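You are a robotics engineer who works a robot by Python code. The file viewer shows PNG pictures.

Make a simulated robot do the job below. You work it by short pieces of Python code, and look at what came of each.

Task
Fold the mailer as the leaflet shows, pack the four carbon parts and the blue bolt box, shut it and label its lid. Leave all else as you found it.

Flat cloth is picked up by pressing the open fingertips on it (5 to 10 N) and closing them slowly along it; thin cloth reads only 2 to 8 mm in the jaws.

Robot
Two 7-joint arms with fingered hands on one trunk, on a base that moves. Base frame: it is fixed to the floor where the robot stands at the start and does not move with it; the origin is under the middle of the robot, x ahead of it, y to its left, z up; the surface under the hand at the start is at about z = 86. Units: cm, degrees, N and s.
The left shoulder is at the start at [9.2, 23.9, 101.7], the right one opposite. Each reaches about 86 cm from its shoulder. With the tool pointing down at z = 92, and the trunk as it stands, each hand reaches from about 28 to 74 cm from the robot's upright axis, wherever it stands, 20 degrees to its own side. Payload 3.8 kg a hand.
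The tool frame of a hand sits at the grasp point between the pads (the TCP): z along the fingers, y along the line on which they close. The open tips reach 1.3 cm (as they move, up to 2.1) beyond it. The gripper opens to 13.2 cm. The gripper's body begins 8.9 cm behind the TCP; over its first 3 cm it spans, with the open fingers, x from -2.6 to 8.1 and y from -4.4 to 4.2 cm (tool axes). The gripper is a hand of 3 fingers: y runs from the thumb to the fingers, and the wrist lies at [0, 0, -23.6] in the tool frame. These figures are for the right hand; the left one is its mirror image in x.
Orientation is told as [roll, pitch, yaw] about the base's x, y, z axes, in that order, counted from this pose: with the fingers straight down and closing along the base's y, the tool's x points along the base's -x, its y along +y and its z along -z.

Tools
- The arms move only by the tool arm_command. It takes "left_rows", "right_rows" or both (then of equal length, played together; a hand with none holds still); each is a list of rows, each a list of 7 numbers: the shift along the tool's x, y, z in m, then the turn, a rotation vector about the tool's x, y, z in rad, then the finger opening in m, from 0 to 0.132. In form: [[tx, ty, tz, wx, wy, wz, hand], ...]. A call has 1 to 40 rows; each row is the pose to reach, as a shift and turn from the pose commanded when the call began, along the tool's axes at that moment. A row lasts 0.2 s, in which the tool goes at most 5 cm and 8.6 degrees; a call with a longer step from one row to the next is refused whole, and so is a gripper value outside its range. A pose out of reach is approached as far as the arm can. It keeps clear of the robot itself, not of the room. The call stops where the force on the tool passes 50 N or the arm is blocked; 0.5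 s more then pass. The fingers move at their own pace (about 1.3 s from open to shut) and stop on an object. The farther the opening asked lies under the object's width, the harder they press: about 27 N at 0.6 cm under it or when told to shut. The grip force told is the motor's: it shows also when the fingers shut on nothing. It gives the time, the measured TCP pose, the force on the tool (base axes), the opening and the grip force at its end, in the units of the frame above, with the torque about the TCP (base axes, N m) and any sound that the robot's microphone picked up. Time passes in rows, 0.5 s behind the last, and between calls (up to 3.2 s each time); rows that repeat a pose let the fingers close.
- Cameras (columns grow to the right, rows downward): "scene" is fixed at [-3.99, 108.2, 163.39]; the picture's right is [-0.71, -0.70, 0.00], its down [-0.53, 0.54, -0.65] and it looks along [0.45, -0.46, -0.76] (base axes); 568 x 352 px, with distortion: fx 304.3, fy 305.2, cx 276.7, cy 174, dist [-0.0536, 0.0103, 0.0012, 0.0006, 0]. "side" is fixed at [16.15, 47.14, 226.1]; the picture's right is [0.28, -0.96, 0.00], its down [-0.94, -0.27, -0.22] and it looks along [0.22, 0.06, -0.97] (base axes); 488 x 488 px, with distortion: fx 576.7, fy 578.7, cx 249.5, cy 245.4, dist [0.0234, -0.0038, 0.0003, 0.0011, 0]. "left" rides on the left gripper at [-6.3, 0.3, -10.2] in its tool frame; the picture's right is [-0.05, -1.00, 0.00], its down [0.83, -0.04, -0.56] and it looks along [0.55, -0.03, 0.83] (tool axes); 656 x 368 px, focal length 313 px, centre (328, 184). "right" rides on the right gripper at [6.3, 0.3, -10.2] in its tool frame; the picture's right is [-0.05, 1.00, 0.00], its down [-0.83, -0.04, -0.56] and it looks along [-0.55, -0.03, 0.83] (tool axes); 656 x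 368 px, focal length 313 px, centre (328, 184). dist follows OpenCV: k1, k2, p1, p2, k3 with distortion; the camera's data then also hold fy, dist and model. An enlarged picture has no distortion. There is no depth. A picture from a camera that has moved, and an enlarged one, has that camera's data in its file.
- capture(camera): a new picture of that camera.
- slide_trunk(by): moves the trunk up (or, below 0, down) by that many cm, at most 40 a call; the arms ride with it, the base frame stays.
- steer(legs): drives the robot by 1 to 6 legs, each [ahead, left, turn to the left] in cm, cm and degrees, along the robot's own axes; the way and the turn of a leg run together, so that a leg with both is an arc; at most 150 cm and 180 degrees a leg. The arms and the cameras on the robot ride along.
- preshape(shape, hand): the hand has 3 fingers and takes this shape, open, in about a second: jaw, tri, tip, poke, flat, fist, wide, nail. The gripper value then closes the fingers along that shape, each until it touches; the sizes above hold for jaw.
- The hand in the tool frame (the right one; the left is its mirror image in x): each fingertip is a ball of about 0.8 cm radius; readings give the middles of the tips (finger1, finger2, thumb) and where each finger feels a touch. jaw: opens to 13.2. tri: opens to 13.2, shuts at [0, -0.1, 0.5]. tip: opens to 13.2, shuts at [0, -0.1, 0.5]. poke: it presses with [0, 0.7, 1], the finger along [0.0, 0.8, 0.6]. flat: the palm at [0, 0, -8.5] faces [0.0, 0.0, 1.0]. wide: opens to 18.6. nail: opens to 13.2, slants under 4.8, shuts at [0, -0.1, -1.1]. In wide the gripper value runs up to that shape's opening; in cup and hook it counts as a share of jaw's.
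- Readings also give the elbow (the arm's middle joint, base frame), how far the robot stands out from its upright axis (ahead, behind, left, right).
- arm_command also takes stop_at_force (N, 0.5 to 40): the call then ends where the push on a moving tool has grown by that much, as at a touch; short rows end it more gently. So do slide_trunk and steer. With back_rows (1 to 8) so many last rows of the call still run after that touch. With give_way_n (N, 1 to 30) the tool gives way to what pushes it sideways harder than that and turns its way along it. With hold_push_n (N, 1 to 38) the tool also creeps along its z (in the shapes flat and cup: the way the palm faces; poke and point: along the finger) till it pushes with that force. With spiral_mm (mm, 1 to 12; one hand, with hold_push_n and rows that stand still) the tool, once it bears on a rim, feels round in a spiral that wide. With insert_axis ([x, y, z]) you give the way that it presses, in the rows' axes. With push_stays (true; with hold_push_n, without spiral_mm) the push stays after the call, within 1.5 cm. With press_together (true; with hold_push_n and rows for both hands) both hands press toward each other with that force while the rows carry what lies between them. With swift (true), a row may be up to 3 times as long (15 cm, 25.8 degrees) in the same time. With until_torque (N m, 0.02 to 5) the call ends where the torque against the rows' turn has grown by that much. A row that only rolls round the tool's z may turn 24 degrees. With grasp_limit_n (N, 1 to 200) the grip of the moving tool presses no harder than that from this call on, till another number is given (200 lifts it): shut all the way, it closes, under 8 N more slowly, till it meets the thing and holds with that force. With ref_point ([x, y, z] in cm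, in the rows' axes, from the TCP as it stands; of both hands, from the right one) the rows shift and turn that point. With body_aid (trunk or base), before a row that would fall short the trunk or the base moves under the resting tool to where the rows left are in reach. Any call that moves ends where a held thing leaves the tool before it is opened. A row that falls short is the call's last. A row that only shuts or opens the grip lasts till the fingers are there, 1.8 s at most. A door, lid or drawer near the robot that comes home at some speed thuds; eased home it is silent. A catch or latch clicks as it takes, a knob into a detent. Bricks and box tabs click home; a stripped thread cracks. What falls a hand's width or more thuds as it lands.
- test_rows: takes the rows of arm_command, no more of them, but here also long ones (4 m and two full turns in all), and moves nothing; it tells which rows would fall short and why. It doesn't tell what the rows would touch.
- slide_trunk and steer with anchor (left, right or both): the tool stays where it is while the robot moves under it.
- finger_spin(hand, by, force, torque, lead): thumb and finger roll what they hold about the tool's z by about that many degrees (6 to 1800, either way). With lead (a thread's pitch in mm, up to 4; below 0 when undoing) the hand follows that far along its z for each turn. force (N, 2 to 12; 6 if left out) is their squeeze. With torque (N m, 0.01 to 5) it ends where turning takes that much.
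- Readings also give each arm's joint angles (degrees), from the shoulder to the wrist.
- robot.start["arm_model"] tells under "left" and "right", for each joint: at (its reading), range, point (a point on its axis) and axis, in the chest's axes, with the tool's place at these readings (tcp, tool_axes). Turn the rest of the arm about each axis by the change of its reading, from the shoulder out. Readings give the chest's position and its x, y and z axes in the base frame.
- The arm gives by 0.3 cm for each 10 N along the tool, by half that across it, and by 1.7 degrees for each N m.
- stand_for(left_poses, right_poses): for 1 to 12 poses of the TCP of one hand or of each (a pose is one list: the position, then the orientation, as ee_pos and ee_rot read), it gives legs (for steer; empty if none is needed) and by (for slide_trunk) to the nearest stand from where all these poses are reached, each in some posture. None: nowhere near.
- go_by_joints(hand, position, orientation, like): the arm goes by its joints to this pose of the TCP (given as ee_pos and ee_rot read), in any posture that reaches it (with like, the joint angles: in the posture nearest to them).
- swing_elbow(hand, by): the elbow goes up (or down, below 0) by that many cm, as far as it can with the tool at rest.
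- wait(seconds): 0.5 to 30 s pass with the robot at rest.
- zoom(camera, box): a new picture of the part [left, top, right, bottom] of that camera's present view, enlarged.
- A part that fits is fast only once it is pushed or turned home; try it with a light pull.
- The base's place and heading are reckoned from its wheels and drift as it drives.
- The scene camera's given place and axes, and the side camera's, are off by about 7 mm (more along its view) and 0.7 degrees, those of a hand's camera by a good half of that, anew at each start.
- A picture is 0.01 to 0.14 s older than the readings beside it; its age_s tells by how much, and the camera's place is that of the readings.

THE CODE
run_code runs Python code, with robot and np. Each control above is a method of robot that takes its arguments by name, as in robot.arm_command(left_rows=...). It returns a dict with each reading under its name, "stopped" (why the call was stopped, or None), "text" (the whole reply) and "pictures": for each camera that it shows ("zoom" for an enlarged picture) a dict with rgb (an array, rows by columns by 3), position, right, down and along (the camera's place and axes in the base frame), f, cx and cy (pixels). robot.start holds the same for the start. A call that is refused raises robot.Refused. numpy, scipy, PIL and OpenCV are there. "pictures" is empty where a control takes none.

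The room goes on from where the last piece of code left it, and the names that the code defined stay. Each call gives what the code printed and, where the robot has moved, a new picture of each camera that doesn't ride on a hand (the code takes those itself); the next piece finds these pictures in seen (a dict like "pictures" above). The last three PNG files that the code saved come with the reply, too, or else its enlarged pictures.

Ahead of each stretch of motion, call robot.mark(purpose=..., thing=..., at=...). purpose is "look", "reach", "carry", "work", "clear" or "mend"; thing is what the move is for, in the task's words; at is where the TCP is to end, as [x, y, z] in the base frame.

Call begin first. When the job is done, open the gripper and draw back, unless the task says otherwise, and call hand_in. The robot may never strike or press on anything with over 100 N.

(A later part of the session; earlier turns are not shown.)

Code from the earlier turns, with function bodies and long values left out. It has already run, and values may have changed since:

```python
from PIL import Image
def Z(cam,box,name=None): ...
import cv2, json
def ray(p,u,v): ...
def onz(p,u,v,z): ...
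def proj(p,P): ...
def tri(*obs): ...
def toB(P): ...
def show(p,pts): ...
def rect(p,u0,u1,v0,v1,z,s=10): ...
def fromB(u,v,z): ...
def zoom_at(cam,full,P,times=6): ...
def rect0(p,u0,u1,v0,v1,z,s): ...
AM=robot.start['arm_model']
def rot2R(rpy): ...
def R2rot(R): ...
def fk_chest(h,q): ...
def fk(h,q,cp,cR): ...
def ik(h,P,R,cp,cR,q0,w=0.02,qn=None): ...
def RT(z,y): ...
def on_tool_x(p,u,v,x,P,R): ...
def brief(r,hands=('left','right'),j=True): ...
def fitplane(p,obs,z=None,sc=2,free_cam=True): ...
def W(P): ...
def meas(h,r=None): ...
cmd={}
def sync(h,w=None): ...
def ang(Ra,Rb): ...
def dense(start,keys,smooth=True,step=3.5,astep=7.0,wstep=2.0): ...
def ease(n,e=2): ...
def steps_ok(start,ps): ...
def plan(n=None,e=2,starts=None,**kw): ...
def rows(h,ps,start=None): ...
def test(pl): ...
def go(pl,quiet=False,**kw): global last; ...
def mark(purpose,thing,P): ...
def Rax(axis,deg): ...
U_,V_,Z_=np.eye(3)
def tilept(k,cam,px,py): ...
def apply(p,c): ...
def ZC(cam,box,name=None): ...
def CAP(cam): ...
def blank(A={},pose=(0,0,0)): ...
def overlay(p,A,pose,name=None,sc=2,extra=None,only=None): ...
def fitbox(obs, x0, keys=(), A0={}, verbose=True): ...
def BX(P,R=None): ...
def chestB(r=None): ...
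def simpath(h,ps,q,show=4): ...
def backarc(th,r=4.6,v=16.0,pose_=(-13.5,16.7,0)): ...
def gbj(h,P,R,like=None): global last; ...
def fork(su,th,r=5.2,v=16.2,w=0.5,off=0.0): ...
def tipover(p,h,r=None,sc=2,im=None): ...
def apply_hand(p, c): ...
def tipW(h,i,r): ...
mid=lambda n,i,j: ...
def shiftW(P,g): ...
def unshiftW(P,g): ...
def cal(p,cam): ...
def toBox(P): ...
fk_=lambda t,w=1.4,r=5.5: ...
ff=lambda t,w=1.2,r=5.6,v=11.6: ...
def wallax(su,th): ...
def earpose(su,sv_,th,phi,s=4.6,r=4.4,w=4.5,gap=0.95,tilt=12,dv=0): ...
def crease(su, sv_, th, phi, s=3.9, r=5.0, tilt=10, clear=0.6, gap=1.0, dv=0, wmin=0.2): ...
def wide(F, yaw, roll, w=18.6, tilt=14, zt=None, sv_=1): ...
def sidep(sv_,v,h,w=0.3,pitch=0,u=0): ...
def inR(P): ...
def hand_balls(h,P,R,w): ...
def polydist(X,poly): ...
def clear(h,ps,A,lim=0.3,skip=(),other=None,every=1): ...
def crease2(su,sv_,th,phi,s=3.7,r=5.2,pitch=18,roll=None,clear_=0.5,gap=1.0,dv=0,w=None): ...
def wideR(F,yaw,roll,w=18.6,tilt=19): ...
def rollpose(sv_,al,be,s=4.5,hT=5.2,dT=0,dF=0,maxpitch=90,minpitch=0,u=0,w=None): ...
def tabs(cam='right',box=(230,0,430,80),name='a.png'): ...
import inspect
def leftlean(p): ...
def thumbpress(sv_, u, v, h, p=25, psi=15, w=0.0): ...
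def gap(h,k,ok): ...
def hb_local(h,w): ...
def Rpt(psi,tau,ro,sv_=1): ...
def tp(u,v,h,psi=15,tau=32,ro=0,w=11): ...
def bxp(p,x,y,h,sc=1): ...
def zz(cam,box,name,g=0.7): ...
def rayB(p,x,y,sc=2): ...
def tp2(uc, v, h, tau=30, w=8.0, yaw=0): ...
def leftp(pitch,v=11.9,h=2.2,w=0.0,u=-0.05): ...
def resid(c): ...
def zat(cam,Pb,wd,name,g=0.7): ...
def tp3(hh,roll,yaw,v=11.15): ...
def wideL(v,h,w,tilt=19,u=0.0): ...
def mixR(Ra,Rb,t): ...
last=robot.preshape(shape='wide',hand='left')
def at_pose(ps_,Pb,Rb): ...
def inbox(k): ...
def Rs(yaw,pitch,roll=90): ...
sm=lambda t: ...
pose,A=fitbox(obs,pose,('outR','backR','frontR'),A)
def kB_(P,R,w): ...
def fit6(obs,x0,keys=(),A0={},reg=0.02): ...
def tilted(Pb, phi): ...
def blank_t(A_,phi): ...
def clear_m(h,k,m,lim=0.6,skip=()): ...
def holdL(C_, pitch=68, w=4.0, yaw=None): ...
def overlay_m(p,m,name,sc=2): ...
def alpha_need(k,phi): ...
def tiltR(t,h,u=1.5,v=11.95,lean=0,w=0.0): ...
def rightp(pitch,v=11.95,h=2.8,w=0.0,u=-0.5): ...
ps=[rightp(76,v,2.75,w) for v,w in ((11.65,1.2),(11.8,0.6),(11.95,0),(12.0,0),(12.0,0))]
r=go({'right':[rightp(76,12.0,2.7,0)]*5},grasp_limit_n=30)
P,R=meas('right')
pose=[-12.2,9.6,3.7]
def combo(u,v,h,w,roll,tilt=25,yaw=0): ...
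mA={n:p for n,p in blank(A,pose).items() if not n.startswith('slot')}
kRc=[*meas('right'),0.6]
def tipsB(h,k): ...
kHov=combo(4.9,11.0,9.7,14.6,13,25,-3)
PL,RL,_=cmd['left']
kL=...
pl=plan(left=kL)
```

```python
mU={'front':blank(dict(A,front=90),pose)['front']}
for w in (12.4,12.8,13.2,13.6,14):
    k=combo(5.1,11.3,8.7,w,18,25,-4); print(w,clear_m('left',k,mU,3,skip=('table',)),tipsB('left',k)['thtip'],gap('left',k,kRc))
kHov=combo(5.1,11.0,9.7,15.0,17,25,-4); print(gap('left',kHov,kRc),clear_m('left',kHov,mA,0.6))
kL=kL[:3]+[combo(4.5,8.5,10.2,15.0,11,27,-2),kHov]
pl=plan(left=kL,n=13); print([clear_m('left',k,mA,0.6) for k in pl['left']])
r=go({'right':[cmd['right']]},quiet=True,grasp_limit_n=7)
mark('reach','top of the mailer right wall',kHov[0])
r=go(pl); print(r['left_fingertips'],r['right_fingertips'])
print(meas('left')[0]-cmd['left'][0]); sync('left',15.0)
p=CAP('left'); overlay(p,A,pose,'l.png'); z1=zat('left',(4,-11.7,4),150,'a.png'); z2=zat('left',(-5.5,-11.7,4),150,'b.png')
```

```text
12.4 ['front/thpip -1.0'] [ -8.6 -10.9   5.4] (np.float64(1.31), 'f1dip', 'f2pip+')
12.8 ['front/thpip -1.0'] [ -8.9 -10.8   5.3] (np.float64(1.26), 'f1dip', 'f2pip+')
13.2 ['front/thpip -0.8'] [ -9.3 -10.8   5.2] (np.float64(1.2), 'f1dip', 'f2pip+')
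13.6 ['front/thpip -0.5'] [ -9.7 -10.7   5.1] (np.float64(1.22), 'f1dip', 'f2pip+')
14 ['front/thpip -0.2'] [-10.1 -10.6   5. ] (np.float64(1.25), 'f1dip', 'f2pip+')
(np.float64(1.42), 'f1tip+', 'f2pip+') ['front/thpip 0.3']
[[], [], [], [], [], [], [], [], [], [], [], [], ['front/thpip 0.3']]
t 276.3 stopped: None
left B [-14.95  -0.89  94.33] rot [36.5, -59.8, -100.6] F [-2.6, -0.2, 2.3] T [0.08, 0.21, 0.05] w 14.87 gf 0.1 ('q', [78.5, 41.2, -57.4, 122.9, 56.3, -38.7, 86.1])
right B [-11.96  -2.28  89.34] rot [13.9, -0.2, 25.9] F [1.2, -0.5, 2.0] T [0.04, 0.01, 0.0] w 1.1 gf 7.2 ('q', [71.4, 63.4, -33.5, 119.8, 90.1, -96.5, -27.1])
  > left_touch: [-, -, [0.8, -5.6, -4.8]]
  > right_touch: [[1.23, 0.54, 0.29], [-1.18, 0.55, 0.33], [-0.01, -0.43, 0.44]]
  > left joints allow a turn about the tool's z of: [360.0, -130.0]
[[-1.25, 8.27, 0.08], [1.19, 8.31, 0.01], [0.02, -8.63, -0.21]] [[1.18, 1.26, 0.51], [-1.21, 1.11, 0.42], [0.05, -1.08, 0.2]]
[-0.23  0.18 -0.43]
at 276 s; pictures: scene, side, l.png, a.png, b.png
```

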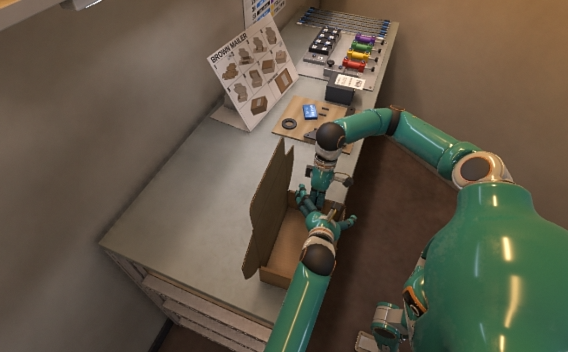

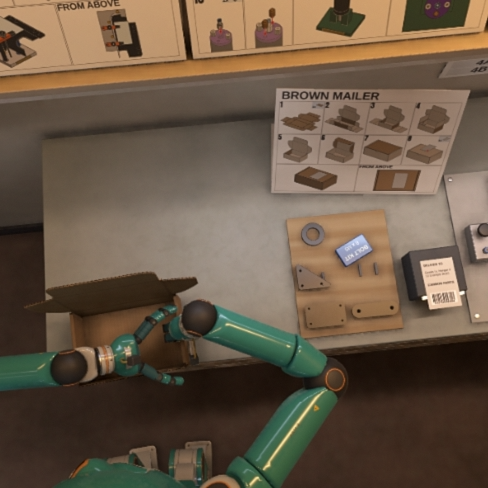

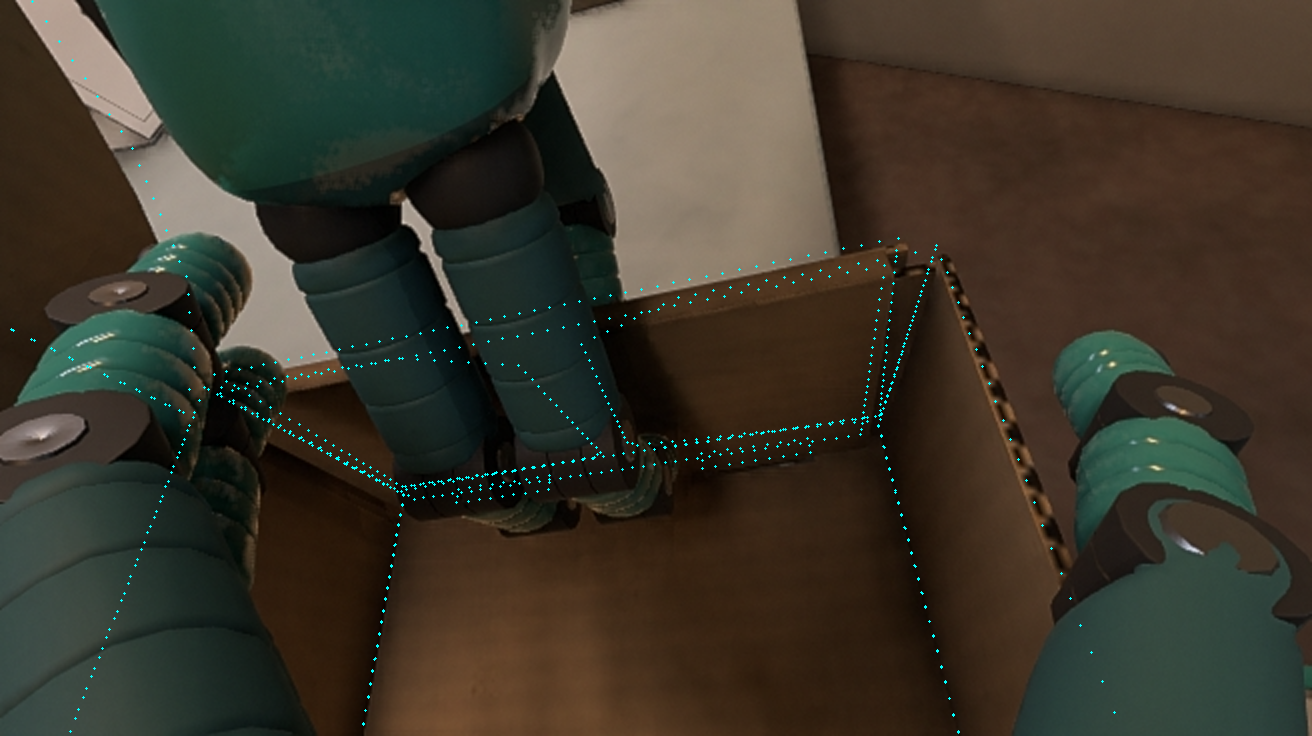

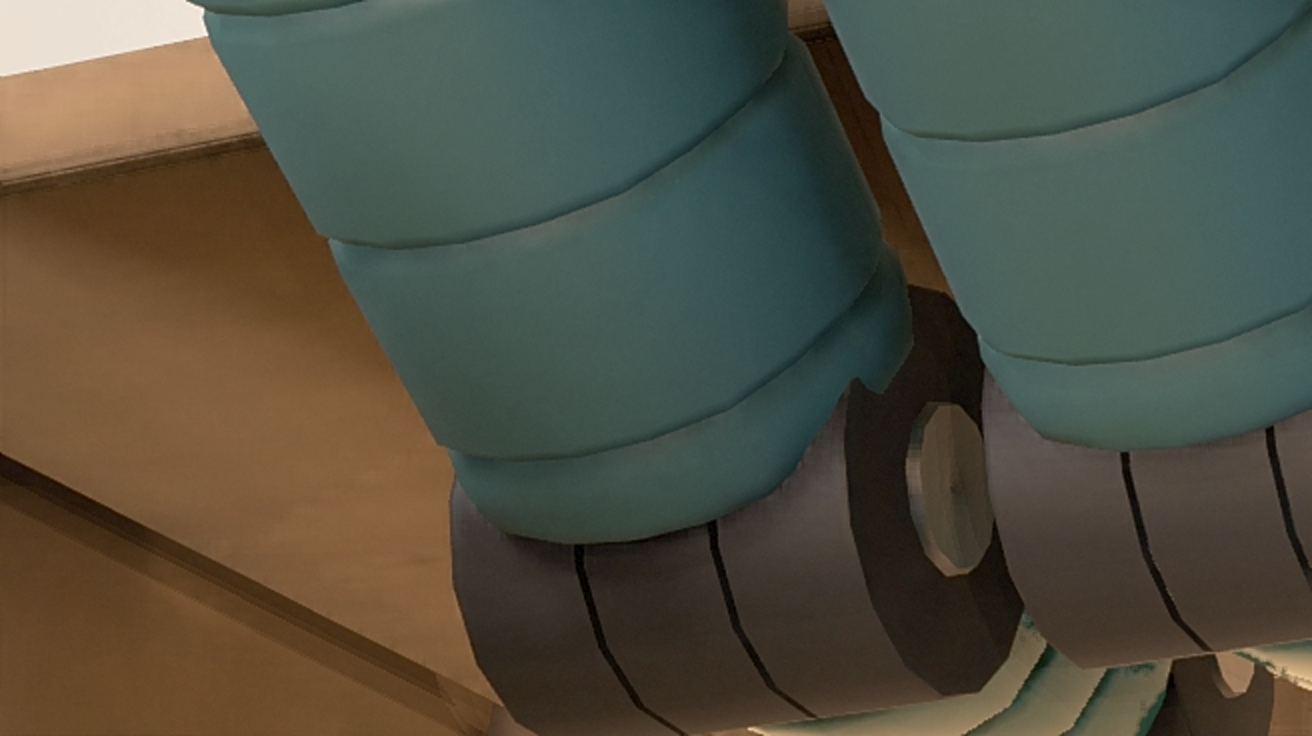

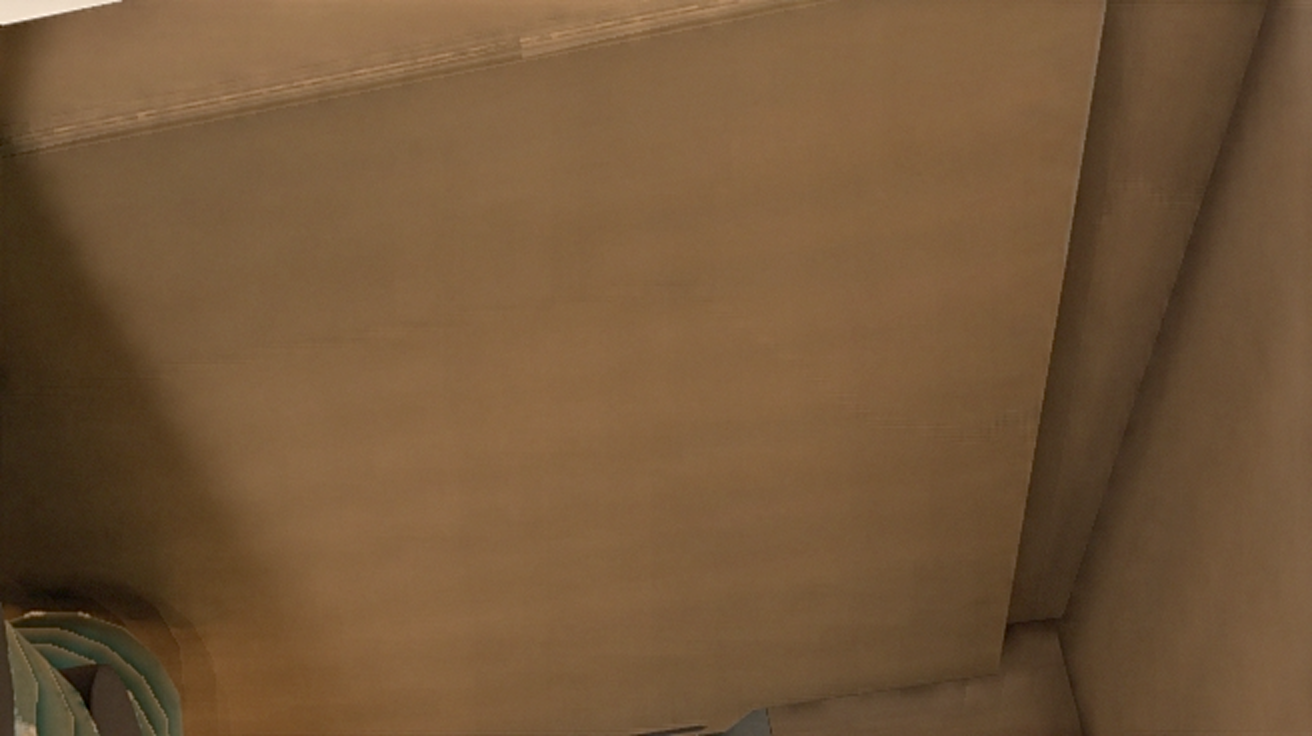

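```python
p=CAP('left'); im=cv2.resize(p['rgb'],None,fx=2,fy=2,interpolation=cv2.INTER_CUBIC).copy()
for h in ('right','left'):
    P,R=meas(h); print(h,[toBox(P+R@np.array(t)) for t in last[h+'_fingertips']])
    for t in last[h+'_fingertips']:
        X=W(P+R@np.array(t)); q=proj(p,X); dist=(X-p['position'])@p['along']
        cv2.circle(im,tuple(int(a) for a in 2*q),int(2*p['f']*0.82/dist),(255,255,0),1)
Image.fromarray(np.clip((im/255.)**0.7*255,0,255).astype('uint8')).save('l.png')
print('inner crease',bxp(z1,0,180,7.95,2),bxp(z1,260,135,7.95,2),bxp(z2,10,140,7.95,2),bxp(z2,700,10,7.95,2))
print('outer edge',bxp(z1,0,76,7.8,2),bxp(z2,0,25,7.8,2)); print('bottom corner',bxp(z2,1000,670,0.27,2),'floor corner',bxp(z2,1058,622,0.1,2))
print('front top',bxp(p,942,258,7.7,2),bxp(p,1065,575,7.7,2))
```

```text
right [array([ -1.71, -10.52,   2.89]), array([  0.68, -10.69,   2.95]), array([ -0.58, -12.87,   2.64])]
left [array([  4.08, -11.41,  11.6 ]), array([  4.85, -10.37,   9.53]), array([-11.64,  -9.53,   5.57])]
inner crease [  5.35 -11.19   7.95] [  3.83 -11.17   7.95] [ -2.73 -11.22   7.95] [ -5.88 -11.22   7.95]
outer edge [  5.72 -11.98   7.8 ] [ -2.67 -12.02   7.8 ]
bottom corner [ -7.39 -11.17   0.27] floor corner [ -7.85 -11.52   0.1 ]
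front top [ -8.62 -11.62   7.7 ] [-8.64 -5.76  7.7 ]
at 276 s; pictures: l.png
```

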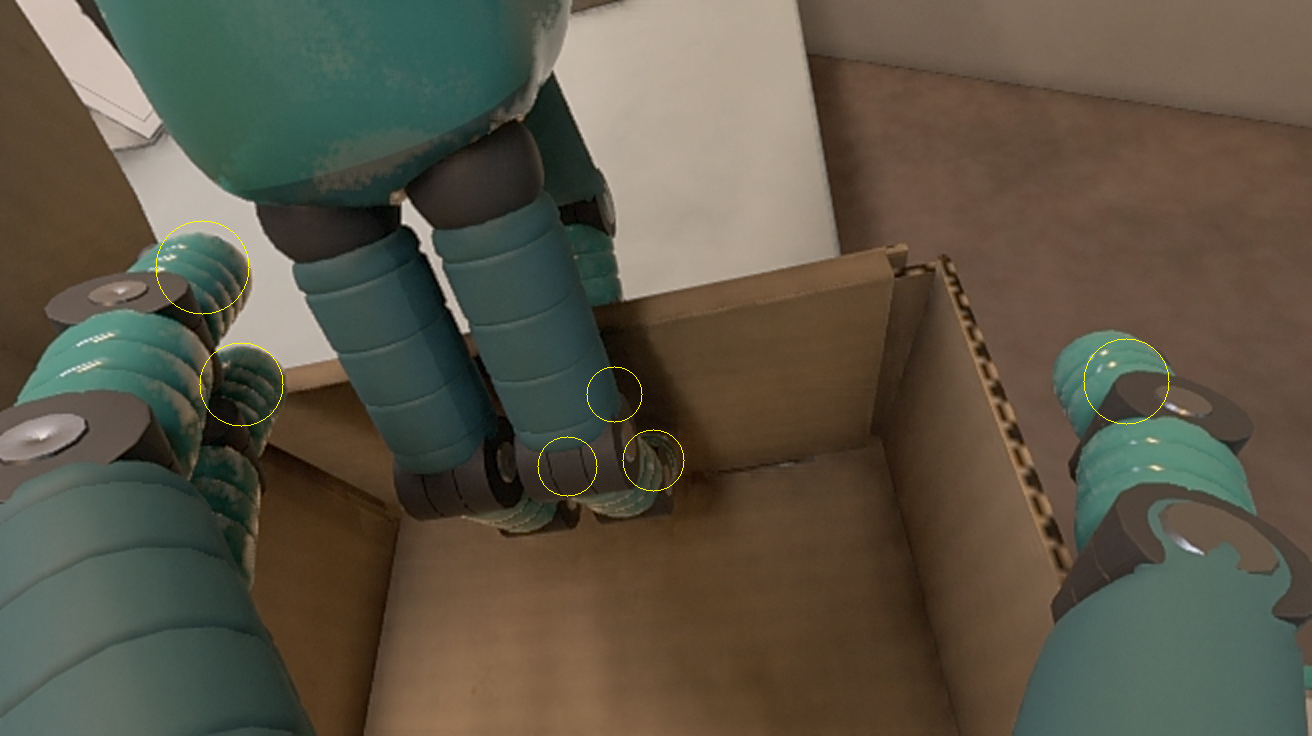

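```python
pose=[-12.22,10.0,3.7]; mA={n:p for n,p in blank(A,pose).items() if not n.startswith('slot')}; mU={'front':blank(dict(A,front=90),pose)['front']}
kRc=[*meas('right'),0.6]
for tilt in (30,34):
  for roll in (10,12):
    for w in (12.3,12.7):
        k=combo(5.1,11.25,8.65,w,roll,tilt,-5); t_=tipsB('left',k); print(tilt,roll,w,clear_m('left',k,mU,3,skip=('table',)),t_['thtip'],t_['thdip'],t_['thpip'],gap('left',k,kRc))
```

```text
30 10 12.3 ['front/thtip+ -0.3'] [ -8.8 -10.7   7.2] [-8.6 -8.4  8.6] [-7.7 -5.8 10.2] (np.float64(1.87), 'f1dip', 'f2pip+')
30 10 12.7 ['front/thtip+ 0.1'] [ -9.2 -10.6   7.2] [-8.9 -8.4  8.5] [-8.  -5.8 10.2] (np.float64(1.81), 'f1dip', 'f2pip+')
30 12 12.3 ['front/thdip -0.4'] [ -8.7 -10.7   6.8] [-8.5 -8.4  8.1] [-7.8 -5.8  9.8] (np.float64(1.76), 'f1dip', 'f2pip+')
30 12 12.7 ['front/thdip -0.1'] [ -9.1 -10.6   6.7] [-8.9 -8.4  8. ] [-8.  -5.8  9.7] (np.float64(1.7), 'f1dip', 'f2pip+')
34 10 12.3 ['front/thtip+ -0.2'] [ -8.8 -10.7   7.2] [-8.6 -8.6  8.7] [-7.8 -6.1 10.5] (np.float64(1.77), 'f1dip', 'f2pip+')
34 10 12.7 ['front/thtip+ 0.1'] [ -9.2 -10.7   7.1] [-8.9 -8.6  8.6] [-8.  -6.1 10.5] (np.float64(1.71), 'f1dip', 'f2pip+')
34 12 12.3 ['front/thdip -0.3'] [ -8.7 -10.7   6.7] [-8.6 -8.6  8.2] [-7.9 -6.1 10.1] (np.float64(1.66), 'f1dip', 'f2pip+')
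34 12 12.7 ['front/thdip -0.0'] [ -9.1 -10.7   6.6] [-8.9 -8.6  8.1] [-8.1 -6.1 10. ] (np.float64(1.6), 'f1dip', 'f2pip+')
at 276 s; pictures: none, as the robot has not moved
```

```python
cmd['left'][0]=cmd['left'][0]+np.array([0.03,0,-0.08])
ps=plan(left=[combo(5.1,11.1,9.6,14.2,12,33,-5)],n=4,e=0)['left']+[combo(5.1,11.22,hh,ww,12,33,-5) for hh,ww in ((9.3,13.5),(9.1,12.9),(8.8,12.5),(8.5,12.4),(8.2,12.4),(7.9,12.4),(7.9,12.4))]
mark('work','mailer right wall tabs',ps[-1][0])
r=go({'left':ps}); cmd['left']=ps[-1]; print(r['left_fingertips'])
P,R=meas('left'); print([toBox(P+R@np.array(t)) for t in last['left_fingertips']])
p=CAP('left'); Image.fromarray(np.clip((cv2.resize(p['rgb'],None,fx=2,fy=2,interpolation=cv2.INTER_CUBIC)/255.)**0.7*255,0,255).astype('uint8')).save('l.png'); z2=zat('left',(-5.2,-11.5,0),66,'b.png')
```

```text
t 279.0 stopped: None
left B [-13.72  -1.19  94.63] rot [23.6, -55.2, -88.8] F [-6.8, -3.0, 14.2] T [0.25, -0.6, 0.05] w 12.11 gf 1.9 ('q', [85.8, 40.6, -58.5, 118.9, 65.1, -44.8, 87.3])
right B [-11.92  -2.3   89.32] rot [13.8, -0.3, 25.9] F [3.7, 1.5, 1.9] T [-0.03, -0.01, 0.0] w 1.09 gf 7.5 ('q', [71.3, 63.4, -33.6, 119.7, 89.9, -96.4, -27.2])
  > left_touch: [-, [1.57, 6.89, 1.31], [0.35, -5.81, -1.96]]
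  > right_touch: [[1.08, 0.51, 0.32], [-1.19, 0.6, 0.38], [-0.01, -0.39, 0.38]]
  > left joints allow a turn about the tool's z of: [360.0, -130.0]
  > heard: click, click
[[-1.18, 6.62, 0.72], [1.22, 6.48, 0.71], [0.0, -6.87, 0.53]]
[array([  3.95, -12.86,  10.48]), array([  4.39, -11.59,   8.49]), array([ -8.86, -10.94,   6.53])]
at 279 s; pictures: scene, side, l.png, b.png
```

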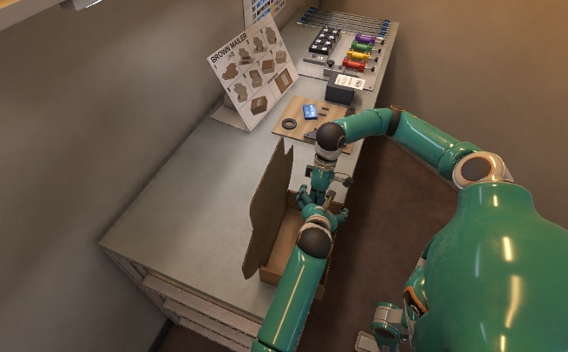

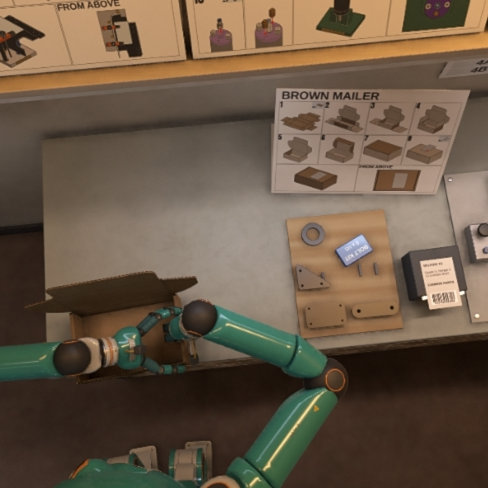

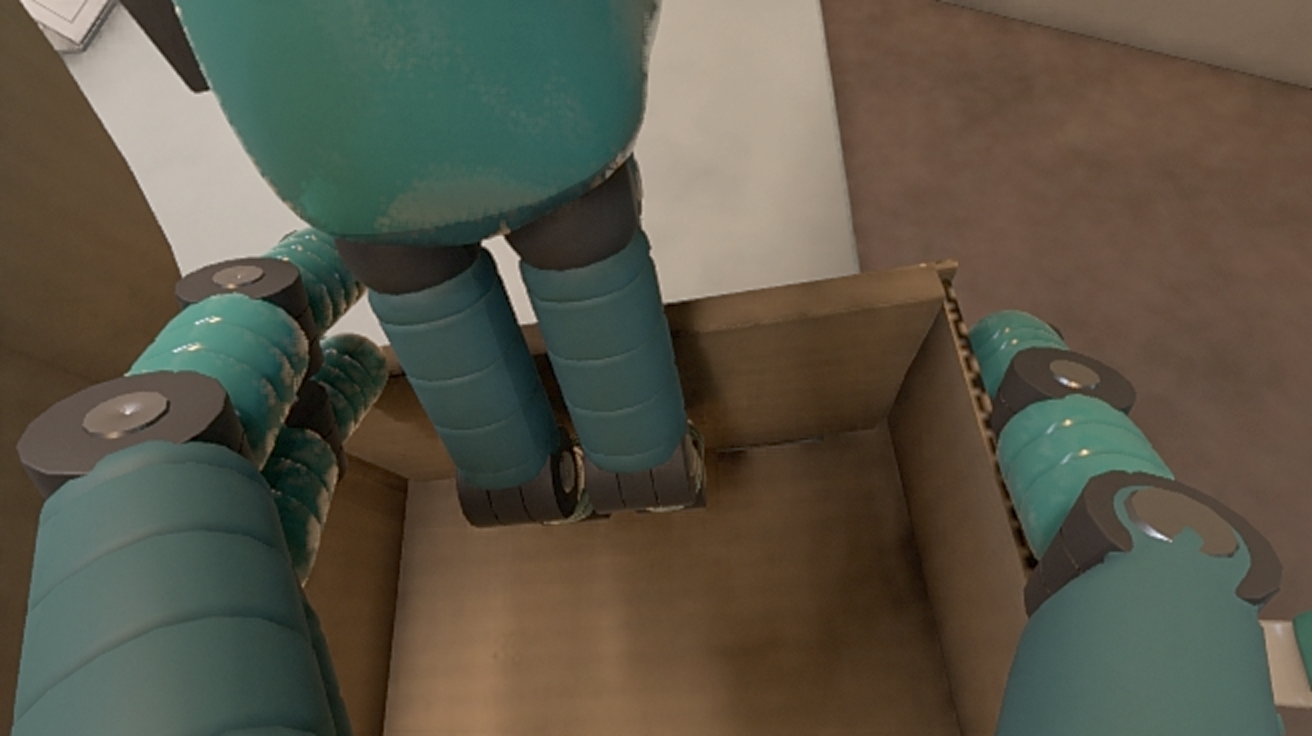

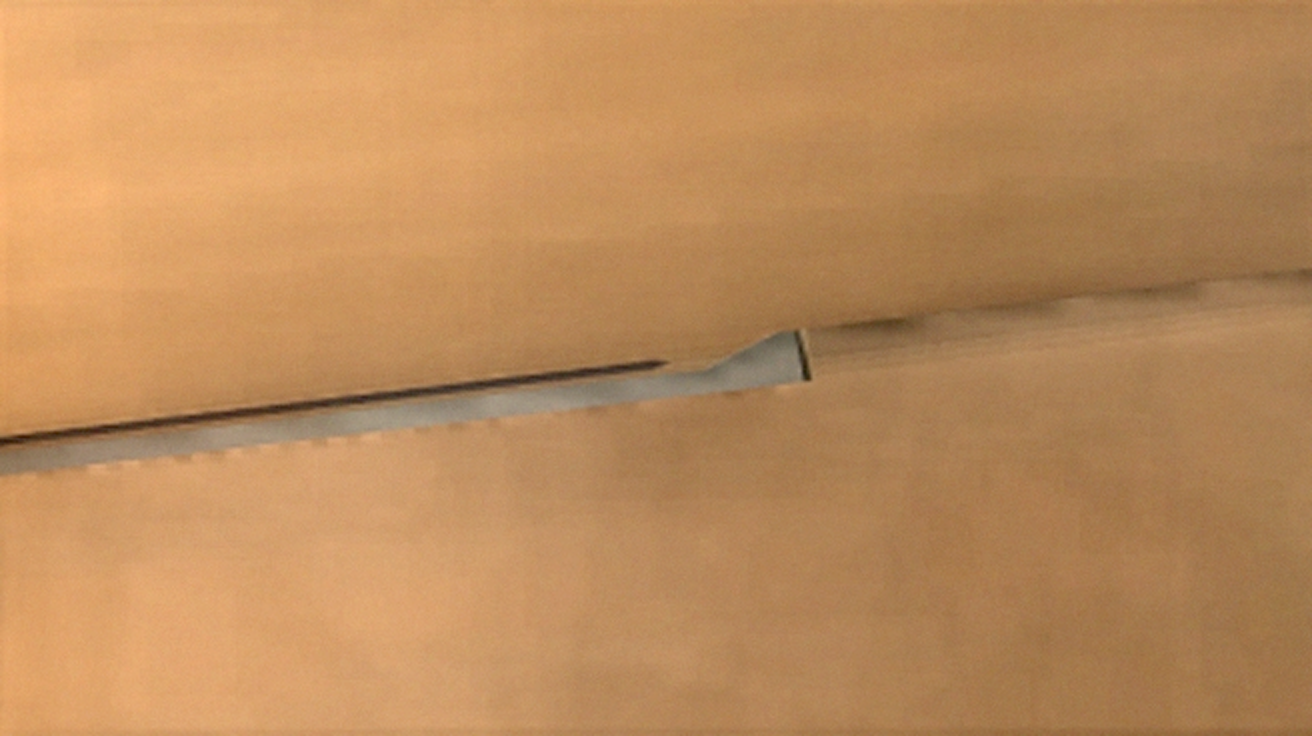

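```python
def zT(cam,P,wd,name,g=0.8):
    p=CAP(cam); q=proj(p,W(np.array(P,float))); hh=wd*p['rgb'].shape[0]/p['rgb'].shape[1]
    x0=np.clip(q[0]-wd/2,0,p['rgb'].shape[1]-wd); y0=np.clip(q[1]-hh/2,0,p['rgb'].shape[0]-hh)
    return zz(cam,[int(x0),int(y0),int(x0+wd),int(y0+hh)],name,g)
pS=zT('side',(-1,-42,88),130,'a.png'); pC=zT('scene',(-1,-42,88),100,'b.png'); pC2=zT('scene',(-6,-64,92),60,'c.png')
```

```text
at 279 s; pictures: a.png, b.png, c.png
```

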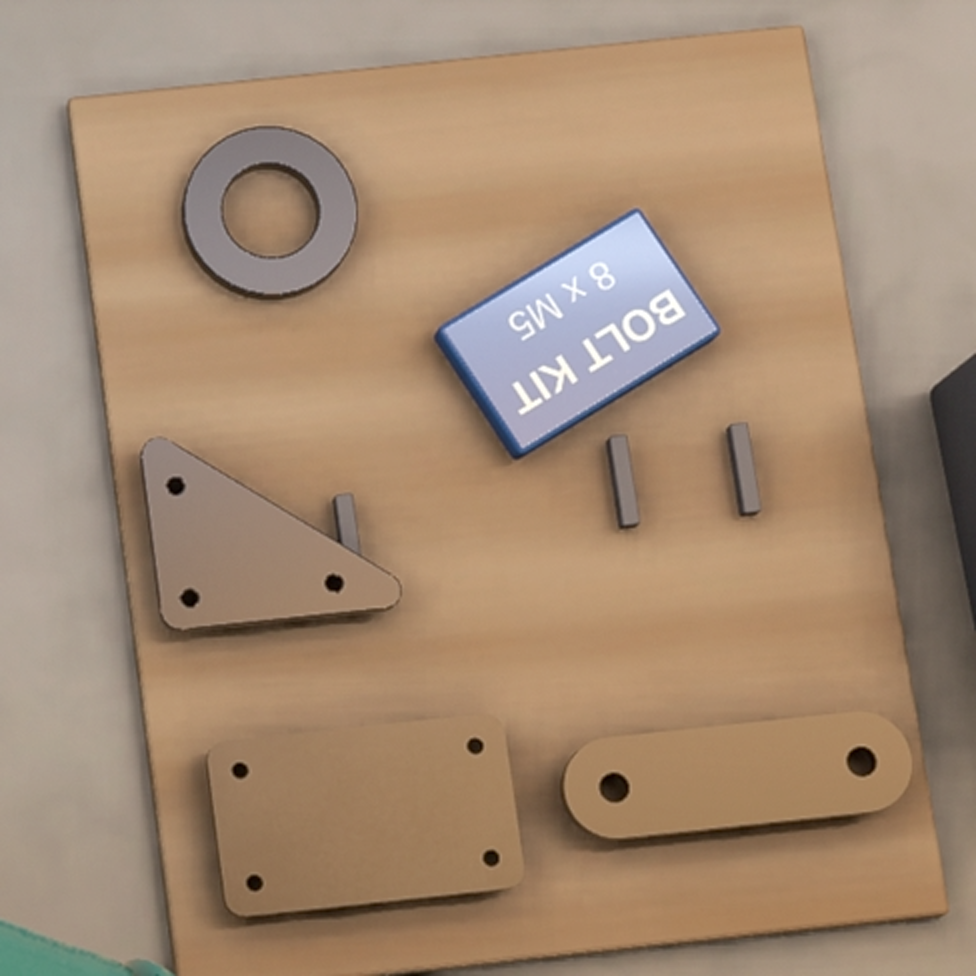

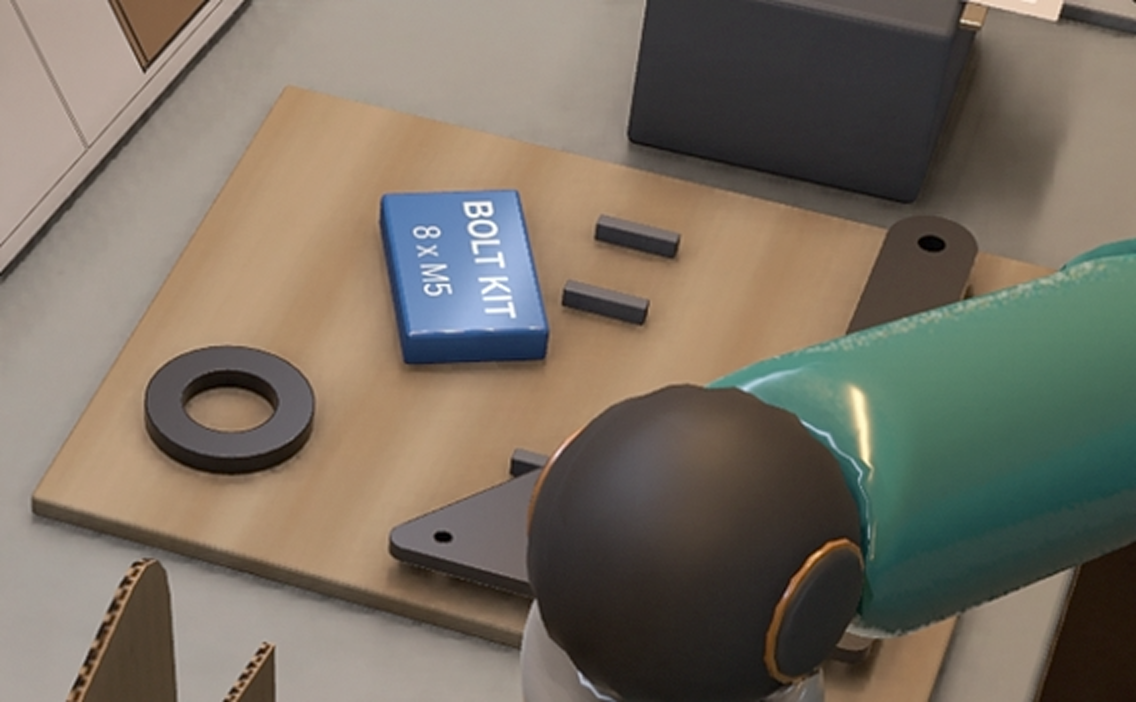

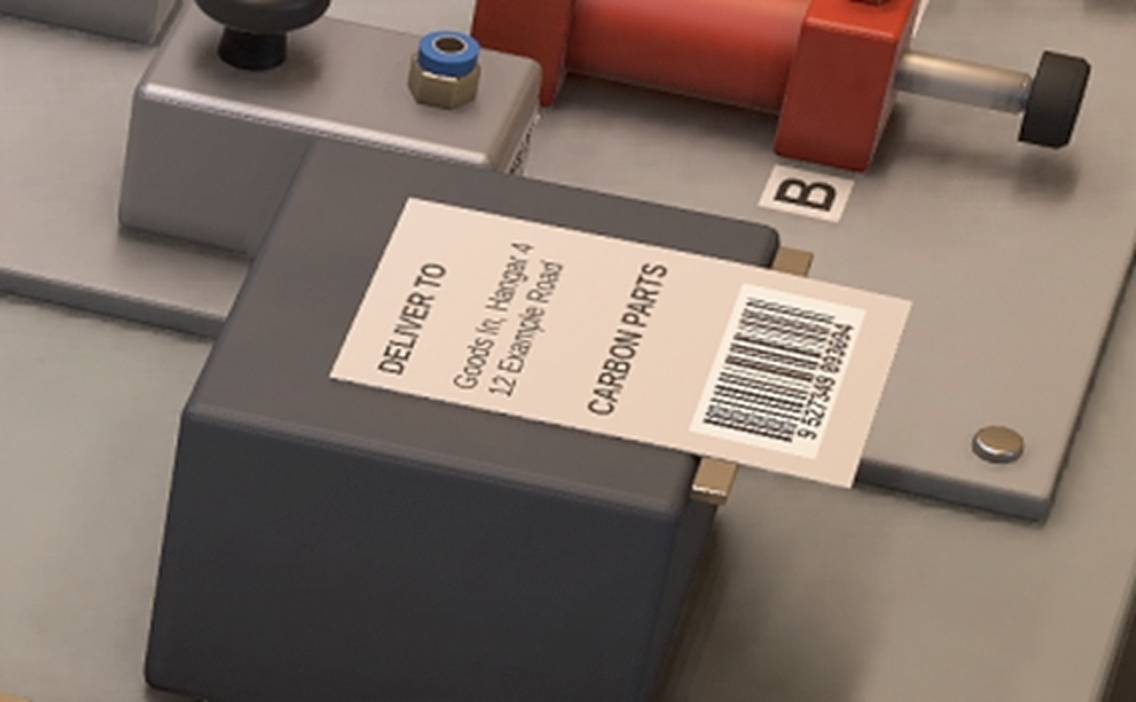

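```python
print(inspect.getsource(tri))
def tri2(pa,xa,pb,xb,sc=2):
    o1,d1=ray(pa,(xa[0]+.5)/sc-.5,(xa[1]+.5)/sc-.5); o2,d2=ray(pb,(xb[0]+.5)/sc-.5,(xb[1]+.5)/sc-.5)
    t=np.linalg.lstsq(np.c_[d1,-d2],o2-o1,rcond=None)[0]; a=o1+t[0]*d1; b=o2+t[1]*d2
    return toB((a+b)/2).round(2),round(np.linalg.norm(a-b),2)
def onT(p,x,y,z,sc=2): return toB(onz(p,(x+.5)/sc-.5,(y+.5)/sc-.5,z)).round(2)
for n_,a,b in (('board far-left',(70,99),(33,497)),('board far-right',(803,27),(286,86)),('ring',(271,209),(230,400)),('bolt far-right',(638,210),(382,195)),('bolt near-right',(720,330),(518,190)),('bolt far-left',(442,329),(403,333)),('bolt near-left',(521,452),(548,330)),('tri hole',(176,486),(443,537)),('link hole',(861,762),(931,243)),('riser',(617,436),(566,284)),('riser2',(738,423),(599,219))):
    print(n_,tri2(pS,a,pC,b))
pS2=zT('side',(-6,-64,92),75,'a.png')
print('rect holes',[onT(pS,x,y,88.5) for x,y in ((240,770),(475,746),(491,858),(255,883))])
print('link holes',[onT(pS,x,y,88.5) for x,y in ((614,787),(861,762))])
print('tri',[onT(pS,x,y,88.5) for x,y in ((176,486),(190,597),(334,582))])
```

```text
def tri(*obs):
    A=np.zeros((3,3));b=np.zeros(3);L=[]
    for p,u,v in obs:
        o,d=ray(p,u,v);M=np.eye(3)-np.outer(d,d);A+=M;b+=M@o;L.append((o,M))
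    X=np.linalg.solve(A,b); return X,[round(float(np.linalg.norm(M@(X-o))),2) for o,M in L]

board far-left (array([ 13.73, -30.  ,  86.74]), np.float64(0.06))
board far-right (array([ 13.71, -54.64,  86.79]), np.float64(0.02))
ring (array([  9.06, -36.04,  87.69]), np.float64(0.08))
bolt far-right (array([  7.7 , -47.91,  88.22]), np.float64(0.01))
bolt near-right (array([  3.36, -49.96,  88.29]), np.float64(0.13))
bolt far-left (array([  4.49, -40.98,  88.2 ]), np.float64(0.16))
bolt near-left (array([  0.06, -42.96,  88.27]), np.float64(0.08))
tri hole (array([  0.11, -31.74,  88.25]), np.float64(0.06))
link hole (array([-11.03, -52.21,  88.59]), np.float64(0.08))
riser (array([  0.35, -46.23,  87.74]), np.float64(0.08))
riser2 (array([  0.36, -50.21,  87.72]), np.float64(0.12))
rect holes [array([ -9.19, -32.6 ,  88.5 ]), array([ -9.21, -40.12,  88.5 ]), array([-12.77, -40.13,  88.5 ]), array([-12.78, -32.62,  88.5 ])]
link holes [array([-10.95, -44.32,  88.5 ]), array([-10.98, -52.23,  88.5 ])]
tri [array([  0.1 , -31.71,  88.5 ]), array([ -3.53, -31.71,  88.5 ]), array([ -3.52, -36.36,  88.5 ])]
at 279 s; pictures: a.png
```

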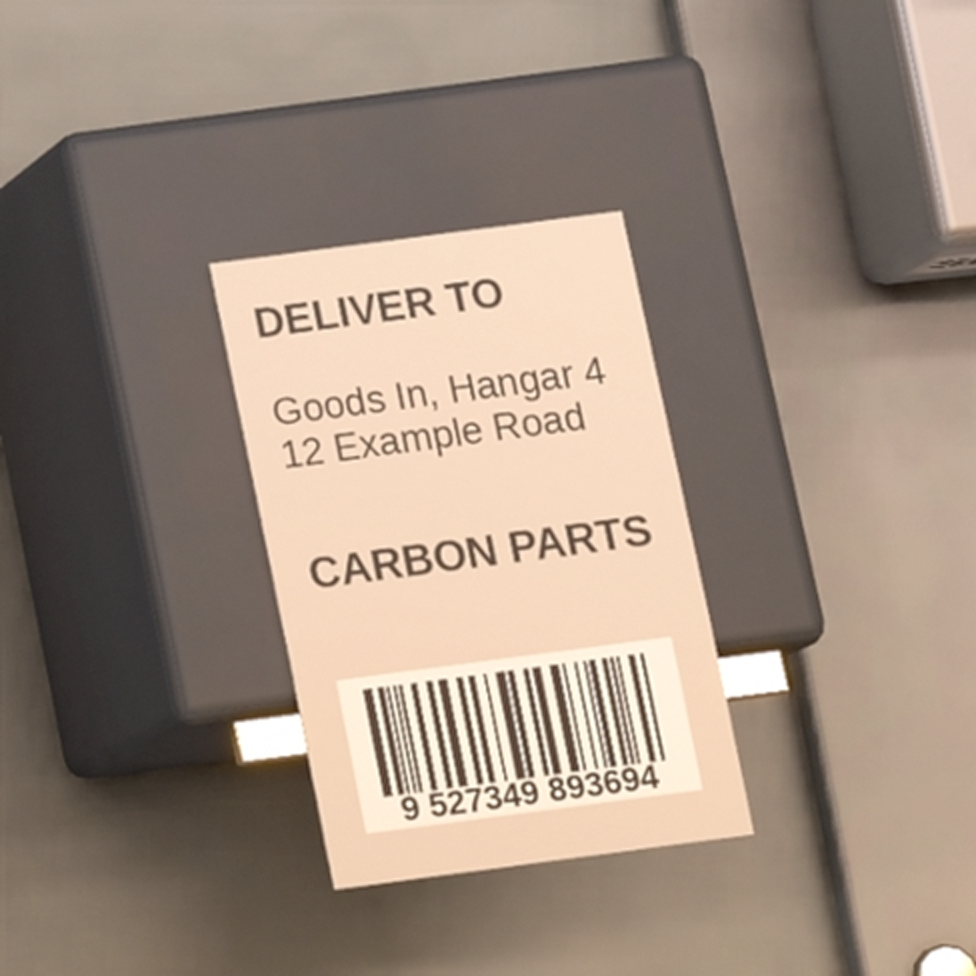

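```python
LAB=[]
for n_,a,b in (('lab far-left',(209,263),(330,378)),('lab far-right',(622,210),(408,198)),('lab near-right',(754,834),(912,301)),('lab near-left',(334,890),(852,487)),('bar left near',(241,764),(725,498)),('bar right near',(789,691),(812,252)),('block far-left',(68,136),(185,410)),('block near-right',(820,640),(779,233))):
    q=tri2(pS2,a,pC2,b); print(n_,q); LAB.append(q[0])
print('tri outline',[onT(pS,x,y,88.3) for x,y in ((143,450),(160,437),(175,440),(396,578),(402,592),(392,608),(180,629),(160,612))])
print('rect',[onT(pS,x,y,88.3) for x,y in ((208,765),(225,905),(350,727),(380,902),(503,735),(523,870))])
print('link',[onT(pS,x,y,88.6) for x,y in ((565,790),(912,757),(735,724),(745,826))])
print('ring',[onT(pS,x,y,87.7) for x,y in ((186,209),(357,209),(271,127),(271,292),(222,209),(320,209))])
print(AM['right']['range']); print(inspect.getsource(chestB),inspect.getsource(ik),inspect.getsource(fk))
```

```text
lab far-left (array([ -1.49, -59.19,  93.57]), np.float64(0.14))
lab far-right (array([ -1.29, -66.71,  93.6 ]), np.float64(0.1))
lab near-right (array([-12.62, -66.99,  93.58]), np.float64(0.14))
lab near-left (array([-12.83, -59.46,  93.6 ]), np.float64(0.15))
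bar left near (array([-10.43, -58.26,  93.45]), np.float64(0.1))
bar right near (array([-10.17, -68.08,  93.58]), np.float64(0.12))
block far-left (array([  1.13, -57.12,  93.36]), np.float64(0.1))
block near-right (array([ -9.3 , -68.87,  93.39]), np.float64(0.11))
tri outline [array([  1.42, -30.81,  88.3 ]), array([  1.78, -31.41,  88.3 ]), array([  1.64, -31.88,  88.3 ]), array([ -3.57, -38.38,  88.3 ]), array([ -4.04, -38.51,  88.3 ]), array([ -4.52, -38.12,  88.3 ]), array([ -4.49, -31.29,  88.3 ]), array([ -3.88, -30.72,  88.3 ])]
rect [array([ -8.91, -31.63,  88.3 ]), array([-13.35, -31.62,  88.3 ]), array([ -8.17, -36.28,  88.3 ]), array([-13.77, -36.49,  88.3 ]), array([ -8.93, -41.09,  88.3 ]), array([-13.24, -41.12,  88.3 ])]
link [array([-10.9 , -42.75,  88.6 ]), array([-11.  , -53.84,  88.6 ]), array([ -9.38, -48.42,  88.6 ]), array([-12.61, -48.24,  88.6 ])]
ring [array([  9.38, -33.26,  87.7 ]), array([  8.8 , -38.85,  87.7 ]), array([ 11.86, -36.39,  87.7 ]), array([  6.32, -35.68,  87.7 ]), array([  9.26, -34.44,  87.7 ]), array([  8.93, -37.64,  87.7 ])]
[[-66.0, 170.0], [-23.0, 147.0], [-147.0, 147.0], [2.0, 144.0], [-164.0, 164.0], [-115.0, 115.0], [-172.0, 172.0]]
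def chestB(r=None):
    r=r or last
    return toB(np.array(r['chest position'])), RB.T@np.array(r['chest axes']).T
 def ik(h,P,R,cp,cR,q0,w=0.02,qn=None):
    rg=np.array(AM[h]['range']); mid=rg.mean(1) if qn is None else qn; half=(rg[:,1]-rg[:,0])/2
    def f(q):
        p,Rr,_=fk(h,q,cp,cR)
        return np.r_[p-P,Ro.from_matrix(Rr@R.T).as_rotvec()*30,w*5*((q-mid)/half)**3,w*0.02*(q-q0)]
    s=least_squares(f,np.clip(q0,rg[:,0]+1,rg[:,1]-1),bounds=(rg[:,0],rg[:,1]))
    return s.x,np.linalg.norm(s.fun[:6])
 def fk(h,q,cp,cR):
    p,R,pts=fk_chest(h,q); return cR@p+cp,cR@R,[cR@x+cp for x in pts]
at 279 s; pictures: none, as the robot has not moved
```

```python
cp,cR=chestB(); print(cp,[fk(h,np.array(last[h+'_joint angles']),cp,cR)[2][1].round(1) for h in ('left','right')])
def Rd(yaw,tx=0,ty=0):  # pointing down, y at yaw from +v; ty: lean about tool y, tx: about tool x
    R=Rax(Z_,yaw)@RT((0,0,-1),(0,1,0)); return R@Rax(V_,ty)@Rax(U_,tx)
PARTS=dict(rect=((-10.98,-36.37),90,5.6),tri=((-2.0,-32.73),51.3,4.6),ring=((9.08,-36.04),90,5.6),bolt=((3.9,-45.45),114.6,4.85),link=((-10.97,-48.28),90,3.25))
q0=np.array(last['right_joint angles'])
for n_,(c_,yw,w) in PARTS.items():
    for y2 in (yw,yw-180):
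        out=[]
        for z in (88.3,98):
            q,e=ik('right',np.array([*c_,z]),Rd(y2),cp,cR,q0); out.append((q.round(0),round(e,2)))
        print(n_,y2,*out)
for v in (0,-10):
    for y2 in (90,-90):
        print(v,y2,[ (lambda r:(r[0].round(0),round(r[1],2)))(ik('right',np.array([-1,v,z]),Rd(y2),cp,cR,q0)) for z in (88,98)])
```

```text
[-51.49  14.45 110.74] [array([-46.8,  38.1, 110.8]), array([-47.6,  -9.5, 110.4])]
rect 90 (array([  53.,  102.,  -36.,   96.,  100.,  -81., -166.]), np.float64(0.0)) (array([  74.,  106.,  -45.,   94.,  105.,  -94., -168.]), np.float64(0.0))
rect -90 (array([ 64., 104., -49.,  97., 102., -79.,  13.]), np.float64(0.0)) (array([ 82., 106., -54.,  94., 106., -93.,  12.]), np.float64(0.0))
tri 51.3 (array([  87.,   87.,  -66.,   81.,   97.,  -85., -127.]), np.float64(0.0)) (array([ 104.,   89.,  -73.,   78.,  101.,  -95., -128.]), np.float64(0.0))
tri -128.7 (array([ 89.,  87., -68.,  81.,  98., -84.,  53.]), np.float64(0.0)) (array([106.,  90., -76.,  78., 102., -94.,  52.]), np.float64(0.0))
ring 90 (array([  95.,   71.,  -69.,   54.,   90.,  -86., -172.]), np.float64(4.16)) (array([ 105.,   73.,  -69.,   53.,   90.,  -95., -172.]), np.float64(4.76))
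ring -90 (array([102.,  53., -63.,  13.,  83., -91., -19.]), np.float64(0.03)) (array([114.,  55., -82.,  11.,  97., -98., -20.]), np.float64(0.65))
bolt 114.6 (array([ 112.,   90., -106.,   85.,   90.,  -65., -172.]), np.float64(13.54)) (array([ 111.,   93.,  -89.,   85.,   90.,  -82., -172.]), np.float64(14.86))
bolt -65.4 (array([ 99.,  62., -75.,  11.,  96., -90., -54.]), np.float64(0.27)) (array([111.,  65., -84.,  11.,  99., -97., -54.]), np.float64(0.91))
link 90 (array([  29.,   96.,   -7.,   85.,   90.,  -87., -172.]), np.float64(5.09)) (array([  35.,   97.,    3.,   83.,   90., -103., -172.]), np.float64(5.69))
link -90 (array([ 61., 101., -49.,  73., 105., -81., -10.]), np.float64(0.0)) (array([ 84., 104., -60.,  69., 104., -94., -11.]), np.float64(0.0))
0 90 [(array([ 108.,   56.,  -79.,   93.,   95.,  -85., -120.]), np.float64(0.0)), (array([ 119.,   58.,  -79.,   90.,  104.,  -92., -122.]), np.float64(0.0))]
0 -90 [(array([108.,  56., -80.,  93.,  96., -84.,  60.]), np.float64(0.0)), (array([121.,  59., -82.,  90., 105., -91.,  57.]), np.float64(0.0))]
-10 90 [(array([ 102.,   69.,  -76.,   95.,   95.,  -85., -131.]), np.float64(0.0)), (array([ 115.,   71.,  -77.,   93.,  103.,  -93., -133.]), np.float64(0.0))]
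-10 -90 [(array([103.,  69., -78.,  95.,  96., -84.,  49.]), np.float64(0.0)), (array([117.,  71., -81.,  93., 105., -92.,  47.]), np.float64(0.0))]
at 279 s; pictures: none, as the robot has not moved
```

```python
zT('scene',(-8,-10,90),260,'a.png')
zT('side',(-5,-15,90),330,'b.png')
```

```text
at 279 s; pictures: a.png, b.png
```

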